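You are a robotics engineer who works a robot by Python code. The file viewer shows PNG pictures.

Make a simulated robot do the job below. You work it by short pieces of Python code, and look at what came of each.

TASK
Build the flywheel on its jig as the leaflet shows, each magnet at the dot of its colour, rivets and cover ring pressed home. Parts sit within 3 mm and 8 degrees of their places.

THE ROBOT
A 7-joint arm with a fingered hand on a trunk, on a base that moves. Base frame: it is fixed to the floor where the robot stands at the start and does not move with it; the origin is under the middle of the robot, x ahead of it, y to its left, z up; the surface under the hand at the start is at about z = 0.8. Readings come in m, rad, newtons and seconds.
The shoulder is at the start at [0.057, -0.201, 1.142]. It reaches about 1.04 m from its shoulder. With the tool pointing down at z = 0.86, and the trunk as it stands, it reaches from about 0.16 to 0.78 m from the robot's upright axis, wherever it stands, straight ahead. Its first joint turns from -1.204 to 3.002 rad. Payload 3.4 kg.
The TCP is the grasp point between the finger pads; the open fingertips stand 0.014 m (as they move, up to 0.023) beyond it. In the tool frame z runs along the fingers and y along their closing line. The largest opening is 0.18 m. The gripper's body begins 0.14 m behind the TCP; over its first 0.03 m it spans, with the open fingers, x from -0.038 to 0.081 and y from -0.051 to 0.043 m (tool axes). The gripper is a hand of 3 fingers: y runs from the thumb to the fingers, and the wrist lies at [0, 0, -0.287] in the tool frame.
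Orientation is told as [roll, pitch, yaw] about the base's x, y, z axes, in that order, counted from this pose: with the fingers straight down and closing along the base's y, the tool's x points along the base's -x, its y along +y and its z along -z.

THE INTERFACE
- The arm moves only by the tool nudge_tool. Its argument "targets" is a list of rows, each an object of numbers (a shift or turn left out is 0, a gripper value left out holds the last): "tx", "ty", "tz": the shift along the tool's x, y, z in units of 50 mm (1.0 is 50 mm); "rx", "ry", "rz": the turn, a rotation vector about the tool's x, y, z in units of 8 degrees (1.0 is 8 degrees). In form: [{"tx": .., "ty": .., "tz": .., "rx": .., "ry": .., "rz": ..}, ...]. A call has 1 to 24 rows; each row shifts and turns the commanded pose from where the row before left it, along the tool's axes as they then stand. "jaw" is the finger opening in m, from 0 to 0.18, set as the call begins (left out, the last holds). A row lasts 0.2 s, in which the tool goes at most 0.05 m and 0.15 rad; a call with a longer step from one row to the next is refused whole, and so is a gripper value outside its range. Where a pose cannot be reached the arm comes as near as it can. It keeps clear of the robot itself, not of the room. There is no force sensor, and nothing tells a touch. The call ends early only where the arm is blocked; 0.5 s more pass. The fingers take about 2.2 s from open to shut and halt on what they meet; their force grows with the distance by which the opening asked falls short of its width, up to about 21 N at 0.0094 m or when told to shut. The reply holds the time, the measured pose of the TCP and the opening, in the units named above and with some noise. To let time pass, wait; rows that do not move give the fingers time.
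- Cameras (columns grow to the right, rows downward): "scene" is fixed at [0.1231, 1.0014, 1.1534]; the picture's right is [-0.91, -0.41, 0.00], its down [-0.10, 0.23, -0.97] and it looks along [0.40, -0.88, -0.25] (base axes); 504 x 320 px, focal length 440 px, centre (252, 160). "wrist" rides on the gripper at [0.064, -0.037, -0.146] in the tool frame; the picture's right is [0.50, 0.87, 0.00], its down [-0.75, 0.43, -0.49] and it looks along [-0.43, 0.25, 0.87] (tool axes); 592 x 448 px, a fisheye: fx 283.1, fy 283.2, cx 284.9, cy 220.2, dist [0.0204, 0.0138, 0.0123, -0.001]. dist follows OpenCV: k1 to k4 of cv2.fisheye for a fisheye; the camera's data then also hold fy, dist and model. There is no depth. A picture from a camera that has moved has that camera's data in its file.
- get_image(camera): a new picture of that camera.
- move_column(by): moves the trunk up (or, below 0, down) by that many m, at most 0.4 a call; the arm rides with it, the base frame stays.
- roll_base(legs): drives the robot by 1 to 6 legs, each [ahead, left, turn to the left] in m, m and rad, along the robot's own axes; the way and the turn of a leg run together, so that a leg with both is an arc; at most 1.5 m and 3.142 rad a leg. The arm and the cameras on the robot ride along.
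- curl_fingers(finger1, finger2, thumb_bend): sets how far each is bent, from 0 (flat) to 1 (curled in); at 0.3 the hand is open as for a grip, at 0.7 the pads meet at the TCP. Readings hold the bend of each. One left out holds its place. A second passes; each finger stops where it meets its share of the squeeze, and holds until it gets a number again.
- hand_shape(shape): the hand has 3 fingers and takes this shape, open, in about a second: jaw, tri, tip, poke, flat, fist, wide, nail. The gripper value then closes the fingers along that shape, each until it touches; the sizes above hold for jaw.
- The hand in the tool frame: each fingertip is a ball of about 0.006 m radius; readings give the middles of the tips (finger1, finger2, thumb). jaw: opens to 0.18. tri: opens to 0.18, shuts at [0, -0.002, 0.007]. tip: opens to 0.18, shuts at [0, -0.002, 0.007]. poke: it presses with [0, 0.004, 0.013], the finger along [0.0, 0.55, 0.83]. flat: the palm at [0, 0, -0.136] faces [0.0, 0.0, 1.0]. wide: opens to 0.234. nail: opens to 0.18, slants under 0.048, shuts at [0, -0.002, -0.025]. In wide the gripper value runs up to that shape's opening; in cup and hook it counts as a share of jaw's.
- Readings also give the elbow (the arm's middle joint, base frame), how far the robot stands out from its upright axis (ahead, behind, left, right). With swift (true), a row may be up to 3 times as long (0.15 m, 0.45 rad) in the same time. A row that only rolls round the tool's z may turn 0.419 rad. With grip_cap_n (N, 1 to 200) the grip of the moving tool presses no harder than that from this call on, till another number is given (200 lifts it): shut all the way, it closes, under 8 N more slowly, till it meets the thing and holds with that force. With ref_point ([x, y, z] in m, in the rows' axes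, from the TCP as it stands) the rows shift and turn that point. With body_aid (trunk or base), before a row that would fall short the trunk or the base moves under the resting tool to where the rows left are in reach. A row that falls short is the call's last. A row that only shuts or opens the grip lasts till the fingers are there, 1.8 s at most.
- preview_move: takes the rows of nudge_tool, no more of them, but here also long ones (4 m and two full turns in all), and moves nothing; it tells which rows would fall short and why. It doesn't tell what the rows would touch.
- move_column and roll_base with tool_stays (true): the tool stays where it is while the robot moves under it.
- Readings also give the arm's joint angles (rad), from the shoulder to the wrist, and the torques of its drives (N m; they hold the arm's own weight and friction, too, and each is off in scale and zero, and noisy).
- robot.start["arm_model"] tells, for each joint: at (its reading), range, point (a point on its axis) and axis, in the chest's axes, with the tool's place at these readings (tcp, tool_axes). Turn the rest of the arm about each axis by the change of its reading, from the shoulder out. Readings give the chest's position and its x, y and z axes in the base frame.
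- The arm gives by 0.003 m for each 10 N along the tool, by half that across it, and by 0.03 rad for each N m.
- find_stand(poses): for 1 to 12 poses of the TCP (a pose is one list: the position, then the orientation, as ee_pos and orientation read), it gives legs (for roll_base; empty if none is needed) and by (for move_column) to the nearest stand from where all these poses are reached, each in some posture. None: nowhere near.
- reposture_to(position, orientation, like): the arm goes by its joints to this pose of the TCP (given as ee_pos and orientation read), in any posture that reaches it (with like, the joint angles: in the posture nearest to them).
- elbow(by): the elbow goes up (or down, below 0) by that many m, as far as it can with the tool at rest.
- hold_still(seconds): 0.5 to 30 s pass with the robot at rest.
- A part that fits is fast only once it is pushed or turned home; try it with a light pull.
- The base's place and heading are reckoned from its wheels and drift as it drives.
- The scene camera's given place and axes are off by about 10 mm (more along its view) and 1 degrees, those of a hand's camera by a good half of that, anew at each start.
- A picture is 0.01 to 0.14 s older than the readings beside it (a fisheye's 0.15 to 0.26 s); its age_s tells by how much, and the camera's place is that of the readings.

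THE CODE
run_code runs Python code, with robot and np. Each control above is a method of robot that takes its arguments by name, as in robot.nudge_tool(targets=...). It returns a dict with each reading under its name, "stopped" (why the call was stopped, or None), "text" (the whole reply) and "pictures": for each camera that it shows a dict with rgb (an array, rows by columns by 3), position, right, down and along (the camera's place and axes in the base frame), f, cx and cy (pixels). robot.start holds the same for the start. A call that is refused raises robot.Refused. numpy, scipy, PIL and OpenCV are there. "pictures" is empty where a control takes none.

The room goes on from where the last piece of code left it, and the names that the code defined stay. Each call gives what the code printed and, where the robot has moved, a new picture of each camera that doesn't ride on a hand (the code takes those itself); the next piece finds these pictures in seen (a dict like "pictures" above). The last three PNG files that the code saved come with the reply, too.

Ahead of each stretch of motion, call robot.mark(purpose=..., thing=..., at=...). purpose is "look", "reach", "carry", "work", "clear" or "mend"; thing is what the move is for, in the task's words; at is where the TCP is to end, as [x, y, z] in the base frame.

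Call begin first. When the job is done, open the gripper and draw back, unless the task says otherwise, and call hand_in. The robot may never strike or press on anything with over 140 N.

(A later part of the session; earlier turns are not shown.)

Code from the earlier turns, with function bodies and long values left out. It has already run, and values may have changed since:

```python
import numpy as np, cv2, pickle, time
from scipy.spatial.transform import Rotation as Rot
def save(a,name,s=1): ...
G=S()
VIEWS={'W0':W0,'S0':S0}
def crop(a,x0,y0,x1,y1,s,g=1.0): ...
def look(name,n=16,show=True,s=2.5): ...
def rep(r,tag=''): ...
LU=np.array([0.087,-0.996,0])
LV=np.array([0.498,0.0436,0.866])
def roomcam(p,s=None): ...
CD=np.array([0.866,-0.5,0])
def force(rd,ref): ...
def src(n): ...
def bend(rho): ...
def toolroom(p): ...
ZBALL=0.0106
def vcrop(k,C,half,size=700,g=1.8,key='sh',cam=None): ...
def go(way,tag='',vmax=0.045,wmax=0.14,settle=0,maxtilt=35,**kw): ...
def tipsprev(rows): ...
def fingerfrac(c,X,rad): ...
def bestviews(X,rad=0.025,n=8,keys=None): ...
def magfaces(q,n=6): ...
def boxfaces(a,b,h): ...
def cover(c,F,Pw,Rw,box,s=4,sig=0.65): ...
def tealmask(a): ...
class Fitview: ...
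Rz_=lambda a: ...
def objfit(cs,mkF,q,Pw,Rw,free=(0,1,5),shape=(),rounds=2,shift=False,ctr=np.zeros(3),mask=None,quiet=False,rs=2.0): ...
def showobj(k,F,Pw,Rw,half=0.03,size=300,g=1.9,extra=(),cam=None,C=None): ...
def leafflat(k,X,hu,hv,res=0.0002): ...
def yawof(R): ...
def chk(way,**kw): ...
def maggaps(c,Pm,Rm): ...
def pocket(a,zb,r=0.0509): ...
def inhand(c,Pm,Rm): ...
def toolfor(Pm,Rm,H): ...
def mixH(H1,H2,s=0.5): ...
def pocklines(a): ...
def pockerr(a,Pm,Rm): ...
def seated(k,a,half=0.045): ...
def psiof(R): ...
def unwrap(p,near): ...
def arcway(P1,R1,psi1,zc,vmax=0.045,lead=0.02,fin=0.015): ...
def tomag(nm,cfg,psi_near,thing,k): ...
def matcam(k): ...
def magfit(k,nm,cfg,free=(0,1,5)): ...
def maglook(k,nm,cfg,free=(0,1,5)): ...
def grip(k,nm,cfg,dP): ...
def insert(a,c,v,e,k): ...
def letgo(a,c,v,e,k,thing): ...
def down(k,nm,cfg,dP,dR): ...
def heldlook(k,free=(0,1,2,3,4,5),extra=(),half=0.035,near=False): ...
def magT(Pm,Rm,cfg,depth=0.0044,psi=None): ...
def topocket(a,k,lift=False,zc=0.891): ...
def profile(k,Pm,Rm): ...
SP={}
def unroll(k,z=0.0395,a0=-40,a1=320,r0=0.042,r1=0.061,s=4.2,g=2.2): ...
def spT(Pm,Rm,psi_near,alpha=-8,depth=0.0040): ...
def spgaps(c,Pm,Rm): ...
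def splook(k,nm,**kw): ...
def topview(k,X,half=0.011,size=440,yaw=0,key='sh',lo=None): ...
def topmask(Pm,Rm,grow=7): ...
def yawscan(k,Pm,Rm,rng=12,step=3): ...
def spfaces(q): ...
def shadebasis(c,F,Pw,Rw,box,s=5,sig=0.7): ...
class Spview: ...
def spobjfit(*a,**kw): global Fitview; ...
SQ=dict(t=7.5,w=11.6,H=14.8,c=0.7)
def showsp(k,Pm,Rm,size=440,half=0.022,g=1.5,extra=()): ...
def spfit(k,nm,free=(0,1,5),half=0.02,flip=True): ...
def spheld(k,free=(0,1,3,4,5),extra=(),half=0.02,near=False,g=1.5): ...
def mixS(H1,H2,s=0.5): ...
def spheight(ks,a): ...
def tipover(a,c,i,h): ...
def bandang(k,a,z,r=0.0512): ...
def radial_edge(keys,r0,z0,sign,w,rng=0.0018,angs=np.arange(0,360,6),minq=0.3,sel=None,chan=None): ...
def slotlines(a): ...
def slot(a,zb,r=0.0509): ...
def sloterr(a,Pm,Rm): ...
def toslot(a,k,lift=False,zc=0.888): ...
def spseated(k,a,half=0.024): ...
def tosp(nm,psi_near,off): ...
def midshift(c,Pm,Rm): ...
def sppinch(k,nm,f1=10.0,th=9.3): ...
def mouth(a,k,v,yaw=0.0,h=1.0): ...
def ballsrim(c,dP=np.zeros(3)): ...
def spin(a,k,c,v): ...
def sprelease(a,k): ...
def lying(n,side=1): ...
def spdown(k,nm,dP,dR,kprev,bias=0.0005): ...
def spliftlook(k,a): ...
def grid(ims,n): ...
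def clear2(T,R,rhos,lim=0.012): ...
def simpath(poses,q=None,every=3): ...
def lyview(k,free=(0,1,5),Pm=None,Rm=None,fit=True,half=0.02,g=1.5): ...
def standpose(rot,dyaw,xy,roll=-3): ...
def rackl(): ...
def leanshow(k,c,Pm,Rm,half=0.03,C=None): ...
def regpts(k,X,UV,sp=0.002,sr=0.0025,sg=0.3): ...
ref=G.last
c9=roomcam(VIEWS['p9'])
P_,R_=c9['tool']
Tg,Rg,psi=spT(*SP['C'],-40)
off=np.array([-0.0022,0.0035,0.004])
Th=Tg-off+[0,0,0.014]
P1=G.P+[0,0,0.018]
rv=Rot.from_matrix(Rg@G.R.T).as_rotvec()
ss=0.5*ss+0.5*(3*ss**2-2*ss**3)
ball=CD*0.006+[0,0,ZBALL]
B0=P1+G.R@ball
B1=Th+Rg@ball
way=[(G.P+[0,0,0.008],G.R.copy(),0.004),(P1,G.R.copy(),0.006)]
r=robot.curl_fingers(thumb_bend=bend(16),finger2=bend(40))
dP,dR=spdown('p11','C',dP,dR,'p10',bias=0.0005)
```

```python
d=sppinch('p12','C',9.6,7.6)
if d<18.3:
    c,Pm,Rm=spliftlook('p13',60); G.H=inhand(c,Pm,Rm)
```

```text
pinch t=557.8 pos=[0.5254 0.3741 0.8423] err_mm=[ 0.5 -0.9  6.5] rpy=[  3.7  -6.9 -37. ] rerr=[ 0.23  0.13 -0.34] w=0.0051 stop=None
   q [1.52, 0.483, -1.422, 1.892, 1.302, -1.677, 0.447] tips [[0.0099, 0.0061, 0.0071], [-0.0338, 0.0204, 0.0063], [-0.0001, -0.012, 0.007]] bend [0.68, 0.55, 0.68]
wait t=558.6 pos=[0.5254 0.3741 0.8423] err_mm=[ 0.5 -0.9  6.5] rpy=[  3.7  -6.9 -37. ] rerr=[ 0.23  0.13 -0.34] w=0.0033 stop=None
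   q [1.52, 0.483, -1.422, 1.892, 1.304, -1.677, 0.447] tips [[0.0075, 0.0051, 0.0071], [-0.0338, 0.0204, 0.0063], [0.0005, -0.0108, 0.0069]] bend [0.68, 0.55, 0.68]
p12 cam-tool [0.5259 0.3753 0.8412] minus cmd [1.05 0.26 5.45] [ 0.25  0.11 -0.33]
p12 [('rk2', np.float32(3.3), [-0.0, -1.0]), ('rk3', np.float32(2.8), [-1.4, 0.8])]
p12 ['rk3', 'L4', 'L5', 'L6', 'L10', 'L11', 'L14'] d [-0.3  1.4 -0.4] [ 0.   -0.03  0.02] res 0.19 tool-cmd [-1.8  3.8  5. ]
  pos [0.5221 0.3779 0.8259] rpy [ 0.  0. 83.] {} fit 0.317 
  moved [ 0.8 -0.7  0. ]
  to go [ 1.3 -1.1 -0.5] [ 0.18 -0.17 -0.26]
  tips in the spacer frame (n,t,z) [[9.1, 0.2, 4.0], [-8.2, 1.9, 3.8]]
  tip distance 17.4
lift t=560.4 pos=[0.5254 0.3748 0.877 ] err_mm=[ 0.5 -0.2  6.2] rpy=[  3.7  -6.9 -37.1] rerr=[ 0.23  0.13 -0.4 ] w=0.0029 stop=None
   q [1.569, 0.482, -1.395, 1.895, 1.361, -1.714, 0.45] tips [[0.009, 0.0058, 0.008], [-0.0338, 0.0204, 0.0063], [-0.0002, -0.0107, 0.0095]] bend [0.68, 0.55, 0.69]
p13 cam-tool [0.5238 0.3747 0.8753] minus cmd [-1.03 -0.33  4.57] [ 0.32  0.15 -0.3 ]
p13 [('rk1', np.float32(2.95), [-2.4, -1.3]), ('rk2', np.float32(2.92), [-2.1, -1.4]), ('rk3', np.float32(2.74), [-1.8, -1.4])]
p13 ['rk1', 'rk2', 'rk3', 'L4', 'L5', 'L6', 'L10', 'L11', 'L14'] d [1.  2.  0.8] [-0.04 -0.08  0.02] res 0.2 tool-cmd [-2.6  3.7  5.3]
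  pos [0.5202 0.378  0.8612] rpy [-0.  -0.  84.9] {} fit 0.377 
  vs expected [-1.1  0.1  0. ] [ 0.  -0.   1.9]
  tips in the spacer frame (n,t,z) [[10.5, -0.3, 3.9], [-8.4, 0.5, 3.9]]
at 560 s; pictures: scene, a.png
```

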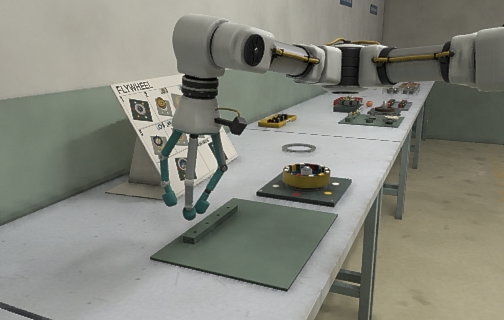

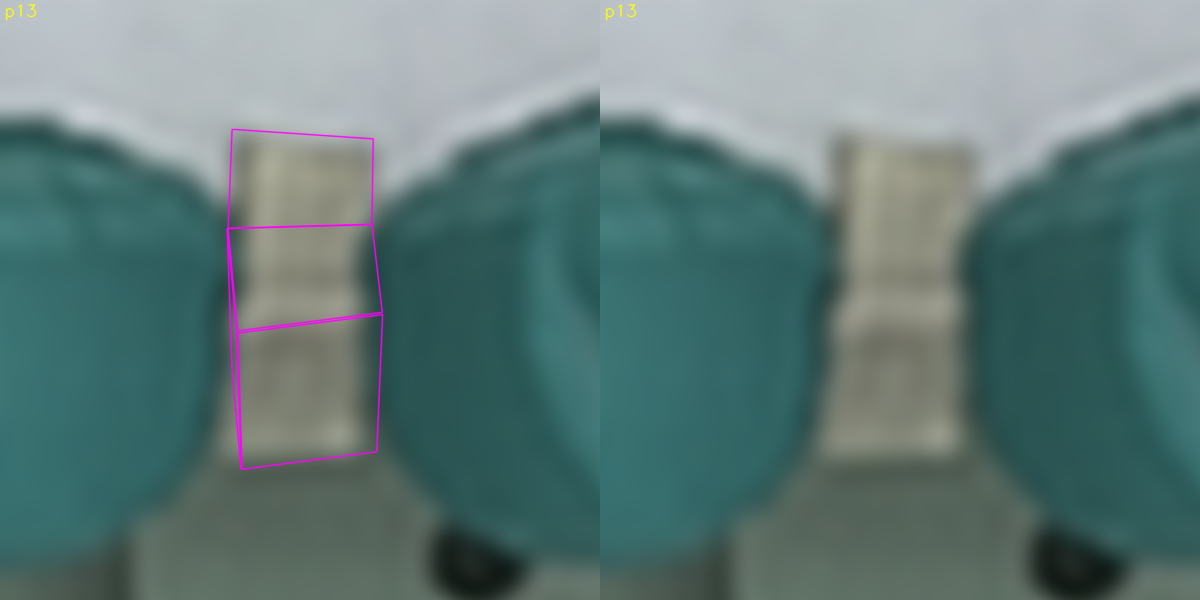

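```python
c=G.cams['p13']; ims=[]
for fr,y0 in[((0,1,5),-6),((0,1,3,5),0),((0,1,3,4,5),-3)]:
    q1,Pa,Ra=spobjfit([c],spfaces,SQ,Pm,Rz_(y0)@Rm,rounds=3,free=fr,rs=4,ctr=np.array([0,0,0.0035])); spgaps(c,Pa,Ra); ims.append(showsp('p13',Pa,Ra,size=480,half=0.012,g=1.8))
ims.append(vcrop('p13',Pm,0.012,size=480,g=1.8)[0]); ims.append(vcrop('p12',SP['C'][0],0.012,size=480,g=1.8)[0]); ims.append(showsp('p12',*SP['C'],size=480,half=0.012,g=1.8))
save(grid(ims,3),'a.png')
```

```text
pos [0.5203 0.3785 0.8612] rpy [-0.  -0.  75.6] {} fit 0.346 
  tips in the spacer frame (n,t,z) [[9.9, 1.3, 3.9], [-8.8, -1.0, 3.9]]
  pos [0.5202 0.3785 0.8612] rpy [ 0.4 -6.7 87.7] {} fit 0.309 
  tips in the spacer frame (n,t,z) [[10.3, -0.9, 2.7], [-8.4, 0.9, 4.9]]
  pos [0.5202 0.3786 0.8613] rpy [ 2.4 -7.1 86.8] {} fit 0.304 
  tips in the spacer frame (n,t,z) [[10.3, -0.7, 2.6], [-8.4, 0.9, 4.9]]
at 560 s; pictures: a.png
```

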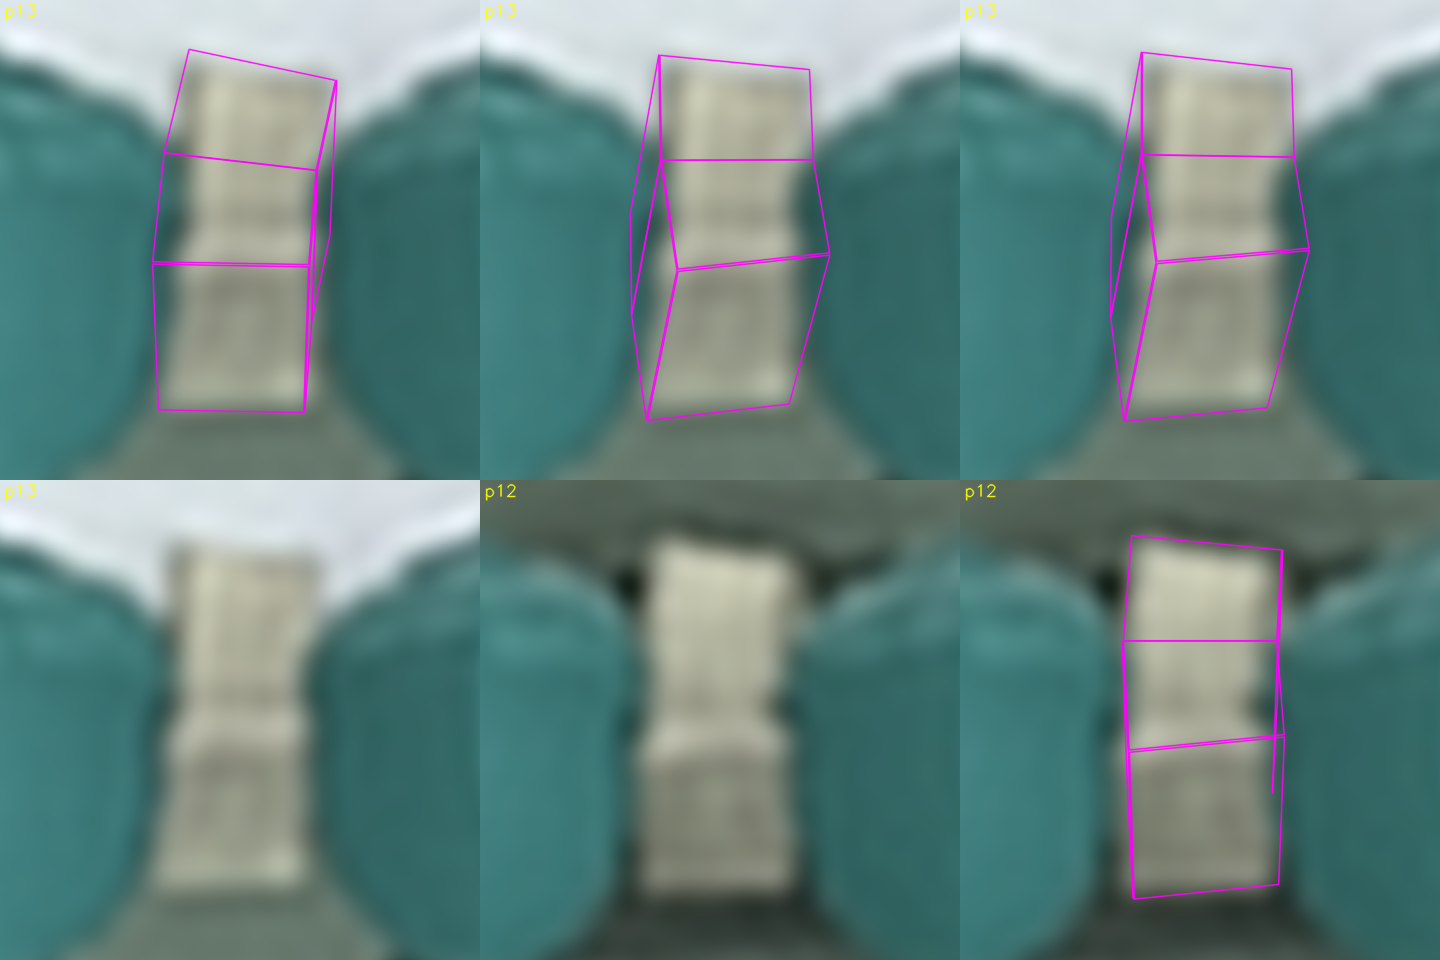

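```python
Ra=Rot.from_euler('xyz',[0,-3.5,84],degrees=True).as_matrix(); Pa=np.array([0.5202,0.3785,0.8612]); G.H=inhand(c,Pa,Ra)
c,v,e=toslot(60,'p14')
```

```text
[[48.0, 158.0, 57.0], [41.0, 124.0, 57.0], [35.0, 93.0, 57.0], [29.0, 66.0, 55.0], [25.0, 44.0, 49.0], [25.0, 44.0, 44.0]]
carry t=563.6 pos=[0.4566 0.0385 0.8782] err_mm=[ 0.2 -0.6  3.1] rpy=[  0.8  -8.7 -60.1] rerr=[ 0.29 -0.05  0.05] w=0.003 stop=None
   q [1.51, 1.206, -1.312, 2.145, 1.408, -1.726, 0.387] tips [[0.009, 0.0058, 0.008], [-0.0338, 0.0204, 0.0063], [-0.0002, -0.0107, 0.0095]] bend [0.68, 0.55, 0.69]
p14 cam-tool [0.455  0.039  0.8779] minus cmd [-1.34 -0.02  2.81] [ 0.18  0.   -0.04]
p14 ['L3', 'L5', 'L10', 'Rl', 'Yn', 'Wn'] d [ 0.5  0.9 -0.7] [ 0.03 -0.   -0.03] res 0.11 tool-cmd [-3.5  3.   2.1]
  pos [0.4505 0.0411 0.8624] rpy [-0.   0.1 62.1] {} fit 0.797 
  vs expected [ 0.1 -0.7  0. ] [-0.  -0.   1.8]
  tips in the spacer frame (n,t,z) [[10.8, -0.2, 3.3], [-8.1, 0.9, 4.5]]
  bottom: radial -0.2 tangential 0.0 over the magnets 3.9; tilt about n -0.0, top outward 0.1, yaw 1.7
  bottom: radial 0.4 tangential 0.4 over the magnets 3.9; tilt about n -0.0, top outward 0.1, yaw -0.1
at 564 s; pictures: scene, a.png
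```

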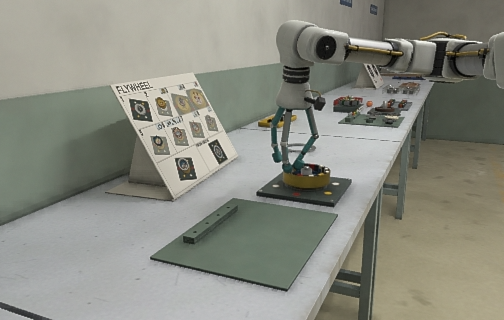

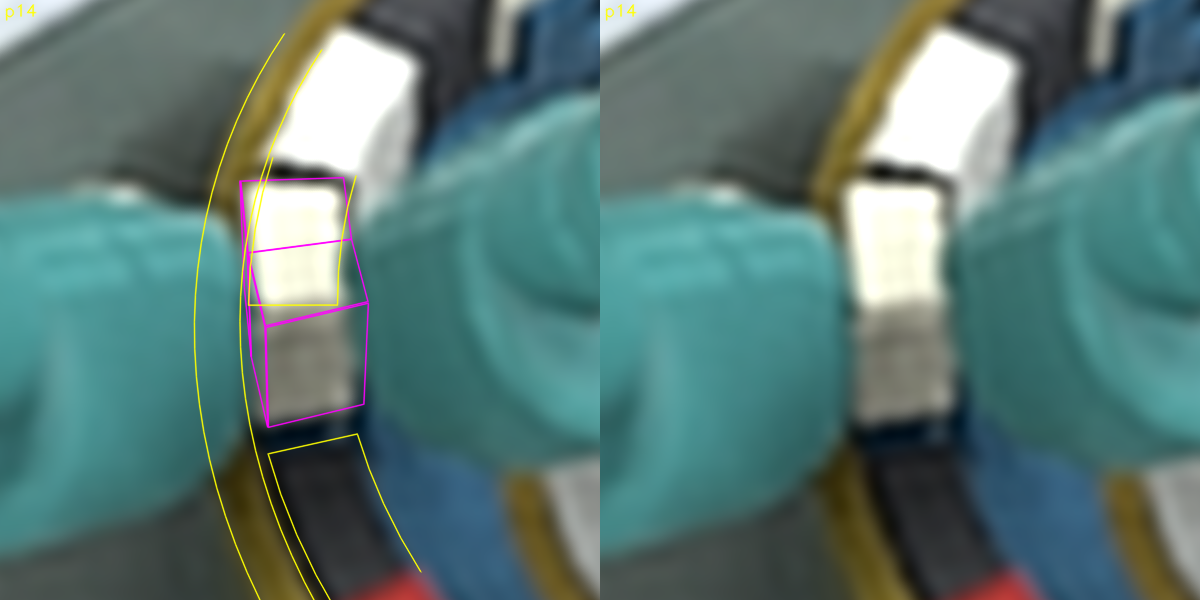

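```python
c,v,e=spin(60,'p15',c,[0.45,0.25,0])
```

```text
in t=565.5 pos=[0.4561 0.0372 0.8691] err_mm=[-0.3 -1.4  3.8] rpy=[  0.8  -8.7 -60.1] rerr=[ 0.29 -0.05  0.05] w=0.003 stop=None
   q [1.494, 1.208, -1.319, 2.143, 1.393, -1.71, 0.386] tips [[0.0091, 0.0038, 0.0082], [-0.0338, 0.0204, 0.0063], [-0.0002, -0.0107, 0.0095]] bend [0.68, 0.55, 0.69]
  F [-0.2  0.6  0.3]
p15 cam-tool [0.4559 0.0373 0.869 ] minus cmd [-0.52 -1.3   3.7 ] [ 0.26 -0.05  0.05]
p15 ['L3', 'L5', 'L10', 'Rl', 'Yn', 'Wn'] d [-0.1  1.7 -0.8] [ 0.01  0.05 -0.08] res 0.14 tool-cmd [-3.3  2.5  2.9]
  bottom: radial -0.4 tangential -0.2 over the magnets -5.1; tilt about n -0.0, top outward 0.0, yaw -0.0
  rim clearance [ 1.1 10.7  9.4]
at 566 s; pictures: scene, a.png
```

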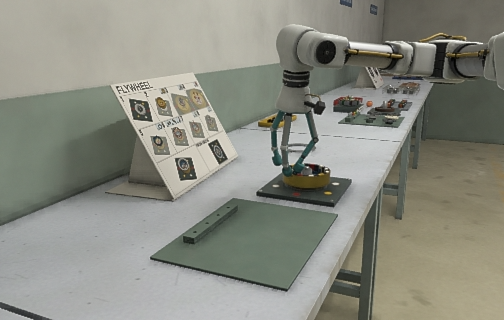

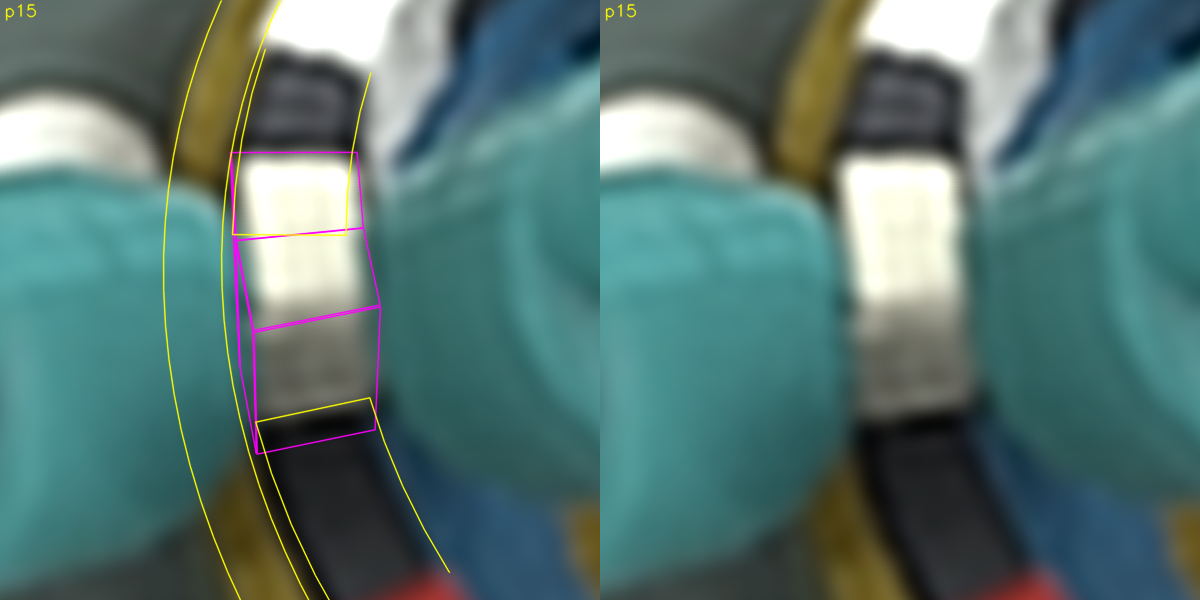

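```python
c=sprelease(60,'p16'); save(crop(VIEWS['p16']['sh'],100,60,480,340,3.6,1.6),'b.png')
```

```text
open t=566.6 pos=[0.4561 0.0371 0.8691] err_mm=[-0.3 -1.5  3.8] rpy=[  0.8  -8.7 -60.1] rerr=[ 0.29 -0.05  0.05] w=0.0104 stop=None
   q [1.494, 1.208, -1.319, 2.143, 1.393, -1.71, 0.386] tips [[0.0131, 0.0062, 0.0074], [-0.0338, 0.0204, 0.0063], [-0.0001, -0.0154, 0.0069]] bend [0.66, 0.55, 0.66]
up t=567.7 pos=[0.4573 0.0381 0.8798] err_mm=[ 0.9 -0.5  4.5] rpy=[  0.8  -8.7 -60.1] rerr=[ 0.29 -0.05  0.05] w=0.0104 stop=None
   q [1.508, 1.204, -1.307, 2.142, 1.41, -1.73, 0.386] tips [[0.0131, 0.0062, 0.0074], [-0.0338, 0.0204, 0.0063], [-0.0001, -0.0154, 0.0069]] bend [0.66, 0.55, 0.66]
p16 cam-tool [0.4566 0.0374 0.8788] minus cmd [ 0.2  -1.17  3.49] [ 0.25 -0.03  0.01]
p16 ['L3', 'L5', 'L10', 'Rl', 'Yn', 'Wn'] d [-0.1  2.1 -0.4] [-0.01  0.02 -0.05] res 0.12 tool-cmd [-2.6  3.   3.1]
at 568 s; pictures: scene, a.png, b.png
```

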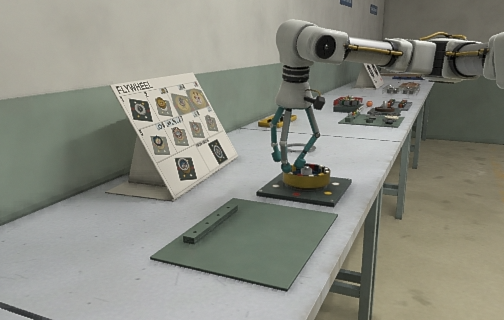

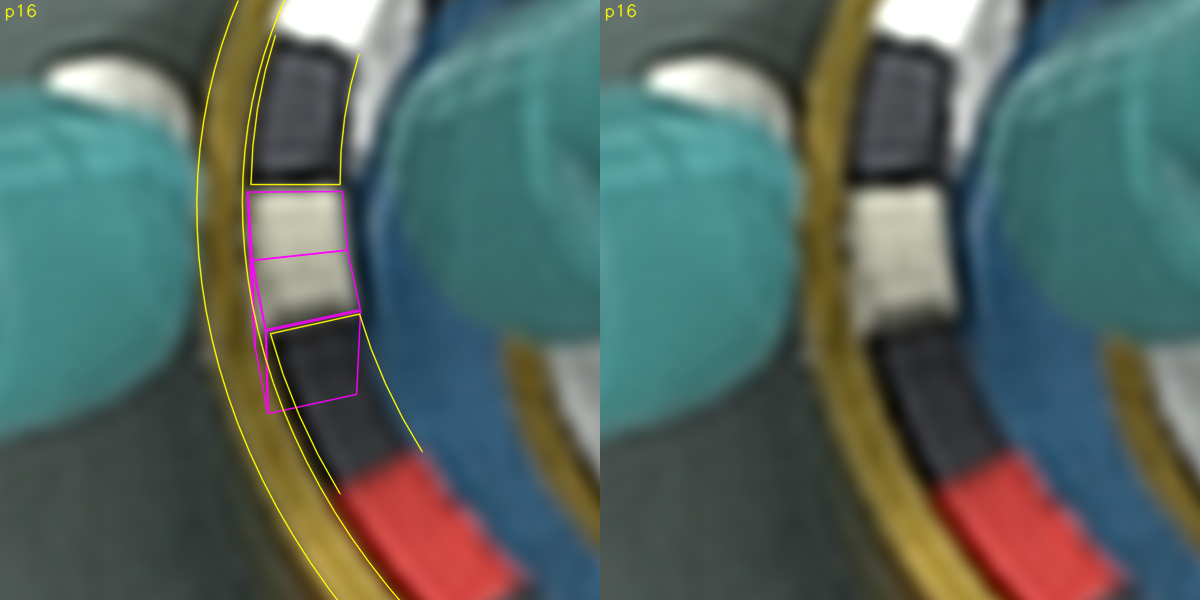

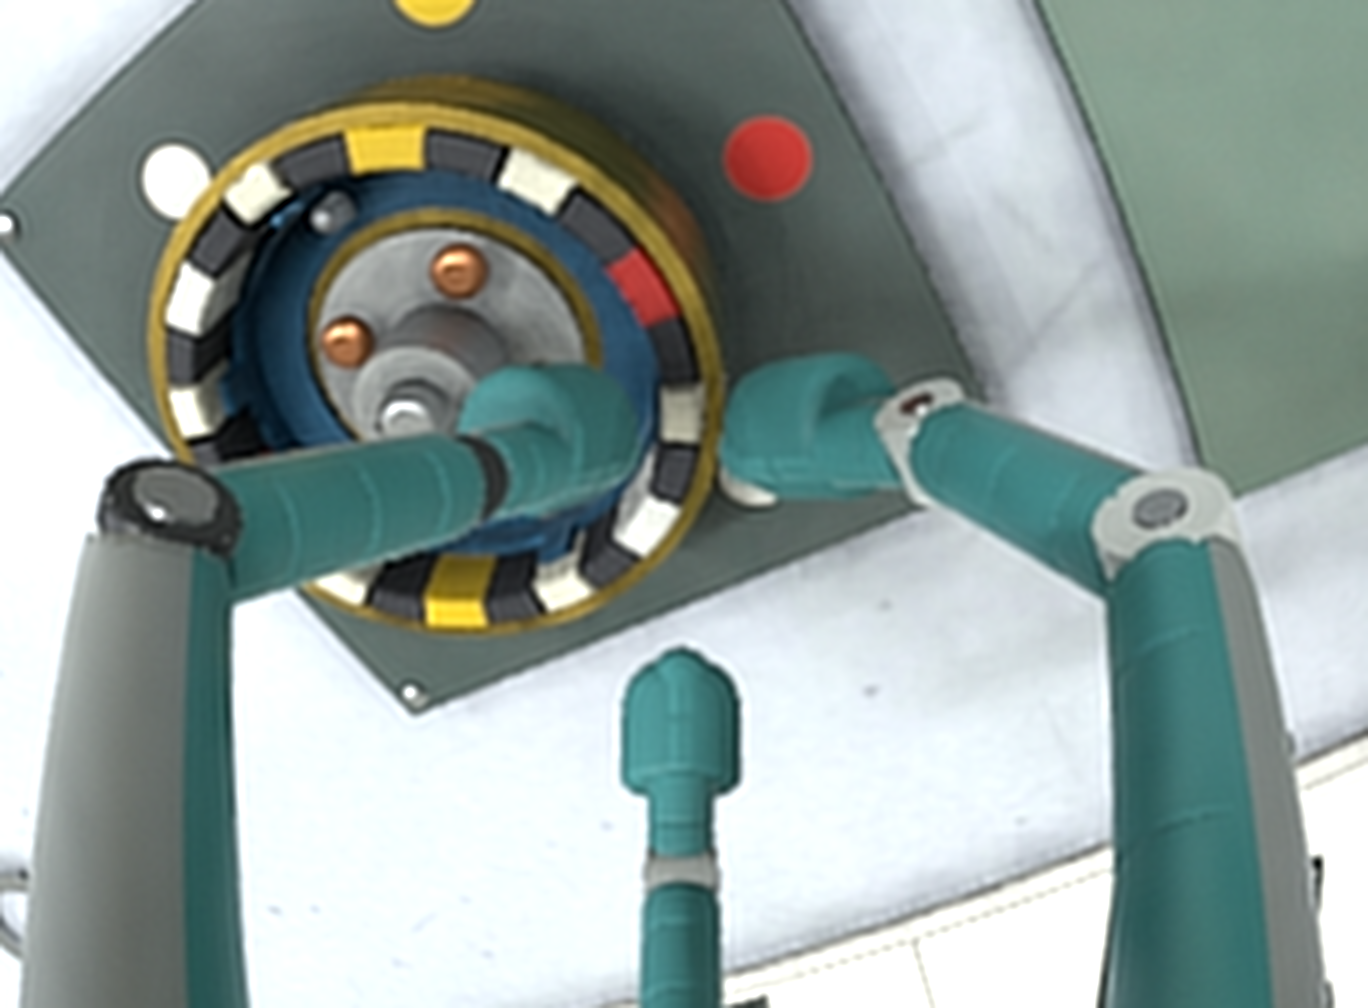

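```python
CV=np.array([0.565,-0.39,0.803])
bv=bestviews(CV,0.06,12); print(bv)
ks=[b[1] for b in bv][:6]
save(grid([vcrop(k,CV,0.085,size=480,g=1.2)[0] for k in ks],3),'a.png')
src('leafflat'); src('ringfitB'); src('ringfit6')
print([k for k in VIEWS])
```

```text
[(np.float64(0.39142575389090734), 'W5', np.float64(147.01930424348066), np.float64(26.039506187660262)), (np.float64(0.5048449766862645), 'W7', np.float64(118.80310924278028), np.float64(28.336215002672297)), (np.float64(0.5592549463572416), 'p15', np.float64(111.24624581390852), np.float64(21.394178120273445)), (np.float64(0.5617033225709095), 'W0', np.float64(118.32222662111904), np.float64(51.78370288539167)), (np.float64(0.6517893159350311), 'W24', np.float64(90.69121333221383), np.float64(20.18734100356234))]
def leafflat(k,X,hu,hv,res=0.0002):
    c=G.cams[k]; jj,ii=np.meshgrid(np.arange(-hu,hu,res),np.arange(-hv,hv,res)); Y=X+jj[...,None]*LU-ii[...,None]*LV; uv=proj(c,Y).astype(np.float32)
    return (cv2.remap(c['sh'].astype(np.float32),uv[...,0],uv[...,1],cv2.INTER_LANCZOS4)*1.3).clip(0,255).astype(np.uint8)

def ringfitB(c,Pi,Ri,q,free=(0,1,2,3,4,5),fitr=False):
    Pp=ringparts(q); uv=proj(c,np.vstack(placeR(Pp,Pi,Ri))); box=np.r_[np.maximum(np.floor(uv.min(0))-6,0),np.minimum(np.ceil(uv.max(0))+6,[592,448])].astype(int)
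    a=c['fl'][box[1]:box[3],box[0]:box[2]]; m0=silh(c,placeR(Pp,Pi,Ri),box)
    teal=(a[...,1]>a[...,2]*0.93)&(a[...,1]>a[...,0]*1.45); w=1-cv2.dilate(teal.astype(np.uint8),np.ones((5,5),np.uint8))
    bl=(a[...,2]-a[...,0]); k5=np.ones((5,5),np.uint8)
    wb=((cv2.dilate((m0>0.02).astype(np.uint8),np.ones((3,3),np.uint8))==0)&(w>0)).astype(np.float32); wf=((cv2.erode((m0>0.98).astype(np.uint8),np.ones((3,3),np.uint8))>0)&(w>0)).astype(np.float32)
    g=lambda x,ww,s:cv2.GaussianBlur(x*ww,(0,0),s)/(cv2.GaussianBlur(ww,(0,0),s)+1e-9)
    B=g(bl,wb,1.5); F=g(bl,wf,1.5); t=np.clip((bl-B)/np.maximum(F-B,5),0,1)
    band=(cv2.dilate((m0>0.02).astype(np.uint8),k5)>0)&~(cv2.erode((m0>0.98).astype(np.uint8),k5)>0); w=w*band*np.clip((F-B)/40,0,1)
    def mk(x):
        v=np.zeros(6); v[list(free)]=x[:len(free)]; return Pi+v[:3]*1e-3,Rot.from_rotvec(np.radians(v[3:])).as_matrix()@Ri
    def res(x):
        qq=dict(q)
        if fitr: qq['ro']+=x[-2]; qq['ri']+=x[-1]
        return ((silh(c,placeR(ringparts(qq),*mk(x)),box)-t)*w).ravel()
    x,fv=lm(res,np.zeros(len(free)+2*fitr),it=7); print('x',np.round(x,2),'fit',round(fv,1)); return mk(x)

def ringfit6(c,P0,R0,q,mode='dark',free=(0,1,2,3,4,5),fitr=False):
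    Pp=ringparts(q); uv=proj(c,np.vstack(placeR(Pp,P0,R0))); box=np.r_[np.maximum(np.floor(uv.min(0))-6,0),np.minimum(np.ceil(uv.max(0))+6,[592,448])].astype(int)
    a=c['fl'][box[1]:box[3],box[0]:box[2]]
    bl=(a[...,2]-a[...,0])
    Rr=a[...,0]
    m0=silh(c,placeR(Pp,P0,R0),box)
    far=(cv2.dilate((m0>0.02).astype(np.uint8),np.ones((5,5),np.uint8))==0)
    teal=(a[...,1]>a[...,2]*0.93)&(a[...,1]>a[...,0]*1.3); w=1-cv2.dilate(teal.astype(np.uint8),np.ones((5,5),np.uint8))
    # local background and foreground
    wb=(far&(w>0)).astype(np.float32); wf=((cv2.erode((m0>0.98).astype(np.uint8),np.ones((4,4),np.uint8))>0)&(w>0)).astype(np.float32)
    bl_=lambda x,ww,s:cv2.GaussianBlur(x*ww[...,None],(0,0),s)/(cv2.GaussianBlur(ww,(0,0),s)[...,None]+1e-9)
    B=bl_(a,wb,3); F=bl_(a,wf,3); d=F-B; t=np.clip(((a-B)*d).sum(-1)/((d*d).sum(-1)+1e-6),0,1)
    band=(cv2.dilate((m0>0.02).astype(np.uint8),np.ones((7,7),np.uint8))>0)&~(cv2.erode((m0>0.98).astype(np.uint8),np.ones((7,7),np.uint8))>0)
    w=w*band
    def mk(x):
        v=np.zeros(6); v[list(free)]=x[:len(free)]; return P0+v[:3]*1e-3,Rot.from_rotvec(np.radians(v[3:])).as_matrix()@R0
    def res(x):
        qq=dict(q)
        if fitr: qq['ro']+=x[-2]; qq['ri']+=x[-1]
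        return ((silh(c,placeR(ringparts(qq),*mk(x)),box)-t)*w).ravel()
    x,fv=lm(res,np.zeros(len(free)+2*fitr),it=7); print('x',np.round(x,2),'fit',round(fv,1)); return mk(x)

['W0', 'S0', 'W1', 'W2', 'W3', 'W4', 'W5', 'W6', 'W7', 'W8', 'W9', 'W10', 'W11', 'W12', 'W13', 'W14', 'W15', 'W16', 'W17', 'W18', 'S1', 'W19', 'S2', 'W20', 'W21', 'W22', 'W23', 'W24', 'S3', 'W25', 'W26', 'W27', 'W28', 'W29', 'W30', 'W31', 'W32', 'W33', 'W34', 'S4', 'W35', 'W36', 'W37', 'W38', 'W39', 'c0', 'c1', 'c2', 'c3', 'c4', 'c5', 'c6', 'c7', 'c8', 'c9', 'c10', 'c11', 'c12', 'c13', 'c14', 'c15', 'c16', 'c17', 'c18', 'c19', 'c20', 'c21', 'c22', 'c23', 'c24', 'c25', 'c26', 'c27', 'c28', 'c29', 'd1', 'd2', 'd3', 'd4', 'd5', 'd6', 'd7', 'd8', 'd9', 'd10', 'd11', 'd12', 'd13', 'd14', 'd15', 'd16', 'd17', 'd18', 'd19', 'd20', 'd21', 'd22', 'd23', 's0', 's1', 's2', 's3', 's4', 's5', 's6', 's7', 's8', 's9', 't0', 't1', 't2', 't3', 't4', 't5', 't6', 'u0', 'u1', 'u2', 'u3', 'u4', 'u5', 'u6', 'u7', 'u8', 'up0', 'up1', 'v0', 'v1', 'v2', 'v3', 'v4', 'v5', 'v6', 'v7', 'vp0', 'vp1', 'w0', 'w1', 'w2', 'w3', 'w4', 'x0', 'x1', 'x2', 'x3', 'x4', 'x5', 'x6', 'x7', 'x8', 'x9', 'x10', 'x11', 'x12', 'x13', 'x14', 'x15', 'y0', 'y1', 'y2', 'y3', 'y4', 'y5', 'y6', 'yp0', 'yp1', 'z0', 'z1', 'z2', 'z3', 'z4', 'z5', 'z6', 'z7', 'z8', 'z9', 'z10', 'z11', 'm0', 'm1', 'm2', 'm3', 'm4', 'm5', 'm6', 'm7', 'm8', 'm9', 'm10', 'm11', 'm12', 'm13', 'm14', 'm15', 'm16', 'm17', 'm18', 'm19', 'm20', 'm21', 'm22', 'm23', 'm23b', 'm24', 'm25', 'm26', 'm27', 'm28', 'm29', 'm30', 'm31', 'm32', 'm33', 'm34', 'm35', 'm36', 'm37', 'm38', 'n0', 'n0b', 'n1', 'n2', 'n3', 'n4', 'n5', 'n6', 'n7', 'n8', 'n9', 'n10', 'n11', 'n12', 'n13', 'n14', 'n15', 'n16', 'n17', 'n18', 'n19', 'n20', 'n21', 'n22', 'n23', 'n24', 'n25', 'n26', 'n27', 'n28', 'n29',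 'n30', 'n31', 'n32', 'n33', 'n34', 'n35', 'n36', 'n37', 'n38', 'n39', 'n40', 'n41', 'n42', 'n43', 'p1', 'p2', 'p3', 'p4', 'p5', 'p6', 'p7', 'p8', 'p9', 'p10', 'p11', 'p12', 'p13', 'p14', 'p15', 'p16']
at 568 s; pictures: a.png
```

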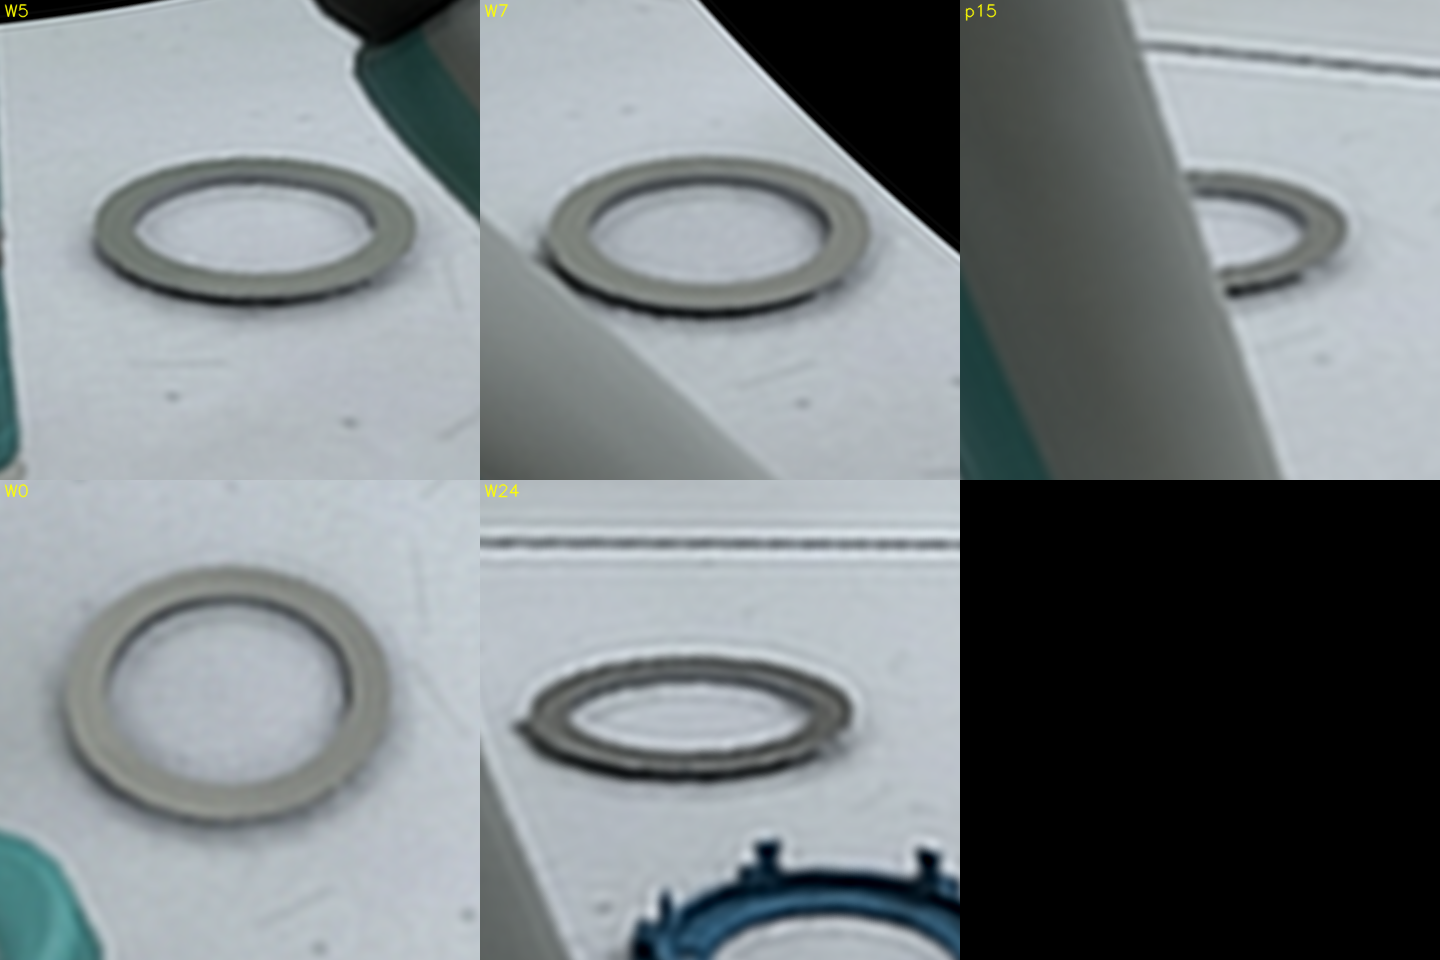

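```python
ks=['z0','z1','z2','z3','z4','z5']
save(grid([vcrop(k,CV,0.075,size=500,g=1.3)[0] for k in ks if k in G.cams],3),'a.png')
print({k:np.round(v,3).tolist() for k,v in G.pts.items()})
print(LU,LV)
```

```text
{'cpn': [0.305, -0.21, 0.798], 'cpf': [0.381, -0.231, 0.797], 'c1': [0.324, -0.231, 0.798], 'c2': [0.332, -0.201, 0.799], 'c3': [0.362, -0.21, 0.798], 'c4': [0.353, -0.239, 0.798], 'cc': [0.343, -0.22, 0.795], 'L0': [0.797, 0.154, 1.002], 'L1': [0.809, 0.055, 1.002], 'L2': [0.811, -0.045, 0.991], 'L3': [0.755, 0.15, 0.924], 'L4': [0.764, 0.051, 0.925], 'L5': [0.772, -0.05, 0.922], 'L6': [0.719, 0.097, 0.856], 'L7': [0.73, -0.103, 0.842], 'L8': [0.83, 0.11, 1.05], 'L9': [0.821, 0.178, 1.052], 'L10': [0.747, -0.034, 0.882], 'L11': [0.781, 0.034, 0.952], 'L12': [0.821, 0.101, 1.03], 'L13': [0.777, 0.095, 0.955], 'L14': [0.786, -0.004, 0.955], 'h135': [0.41, 0.013, 0.828], 'h45': [0.441, 0.013, 0.828], 'h225': [0.41, -0.018, 0.828], 'rk0': [0.525, 0.365, 0.817], 'rk1': [0.525, 0.32, 0.817], 'rk3': [0.525, 0.23, 0.817], 'r1': [0.606, 0.175, 0.811], 'r3': [0.603, 0.323, 0.811], 'r3h': [0.603, 0.323, 0.811], 'Yf': [0.492, -0.041, 0.81], 'Wf': [0.492, 0.035, 0.81], 'Rl': [0.425, 0.073, 0.81], 'Yn': [0.359, 0.035, 0.81], 'Wn': [0.36, -0.041, 0.81], 'Rr': [0.426, -0.079, 0.81], 'rk2': [0.525, 0.275, 0.817], 'r4h': [0.614, 0.387, 0.811], 'spA': [0.583, 0.027, 0.796], 'spB': [0.554, 0.044, 0.796], 'r4': [0.614, 0.387, 0.811], 'r2': [0.552, 0.276, 0.814]}
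[ 0.087 -0.996  0.   ] [0.498  0.0436 0.866 ]
at 568 s; pictures: a.png
```

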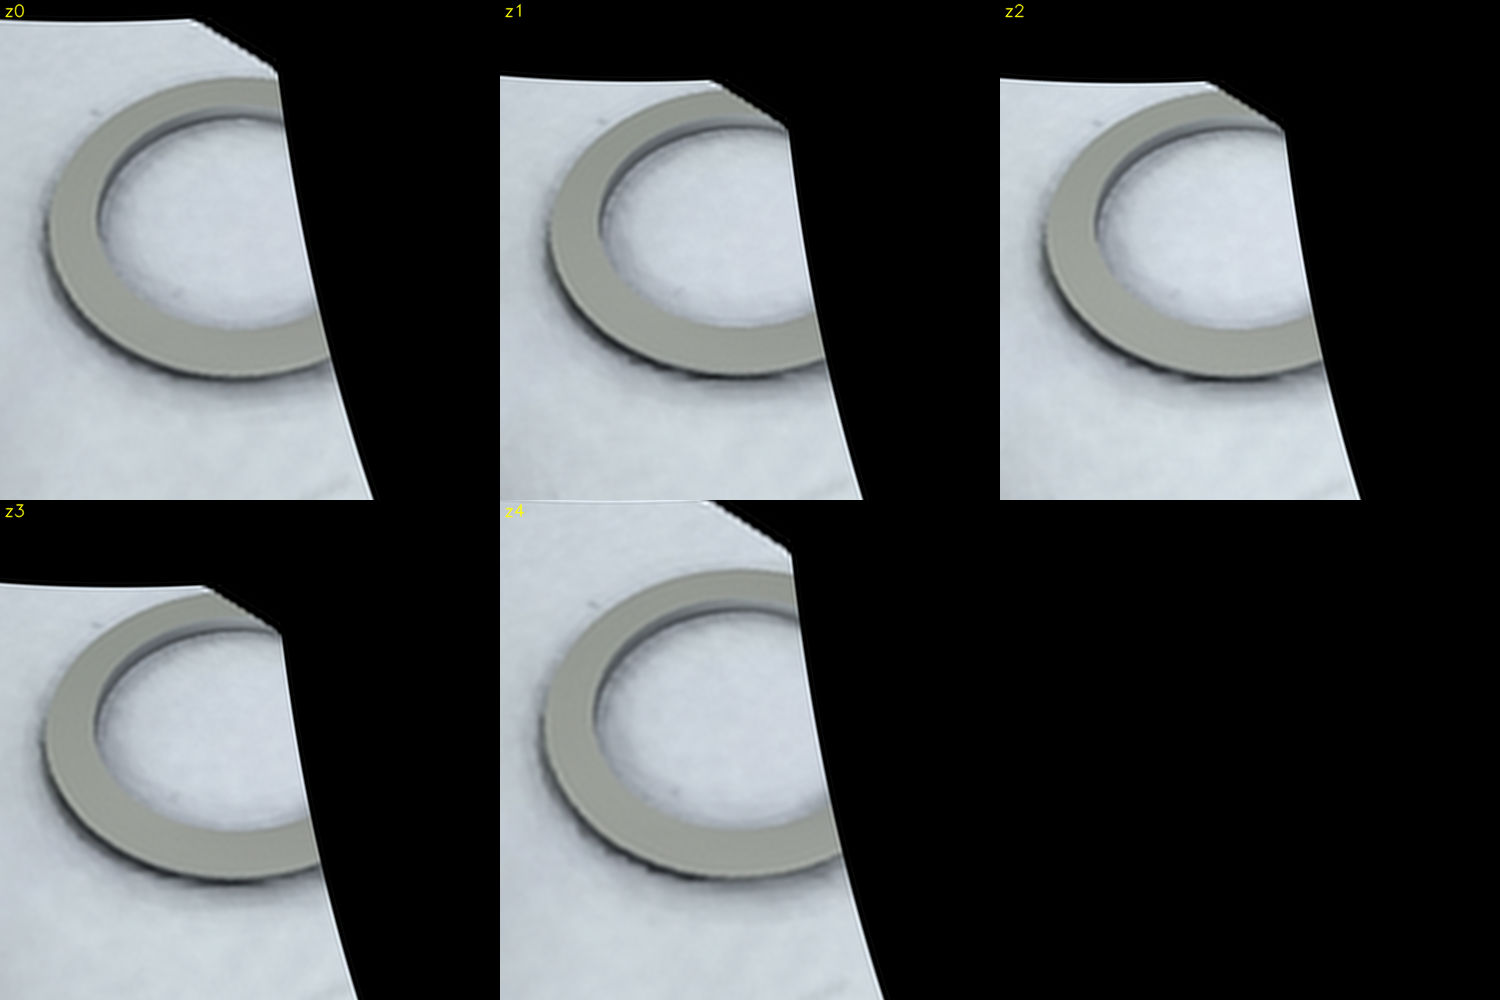

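```python
ims=[]
for X,h in[(G.pts['L6'],0.05),(G.pts['L7'],0.05),(G.pts['L5']+LU*0.1,0.05)]:
    bv=bestviews(X,0.04,2); print([(round(b[0],2),b[1]) for b in bv])
    for b in bv[:2]:
        im=leafflat(b[1],X,h,h).copy(); cv2.putText(im,b[1],(4,16),0,0.6,(255,0,0),1); ims.append(im[:500,:500])
save(grid(ims,3),'a.png')
save(np.hstack([vcrop('z4',CV+[-0.02,0.03,0],0.045,size=750,g=1.4)[0],vcrop('z2',CV+[-0.02,0.03,0],0.045,size=750,g=1.4)[0]]),'b.png')
for k in['z0','z2','z4','n43','W5','W7']: print(k,G.cams[k]['position'].round(3))
```

```text
[(np.float64(0.27), 'y0'), (np.float64(0.3), 'W1')]
[(np.float64(0.32), 'z3'), (np.float64(0.34), 'W1')]
[(np.float64(0.38), 'x0'), (np.float64(0.4), 'm13')]
z0 [ 0.49  -0.272  0.996]
z2 [ 0.488 -0.272  0.975]
z4 [ 0.487 -0.27   1.005]
n43 [0.326 0.007 1.017]
W5 [ 0.27  -0.199  0.975]
W7 [ 3.510e-01 -1.000e-03  1.043e+00]
at 568 s; pictures: a.png, b.png
```

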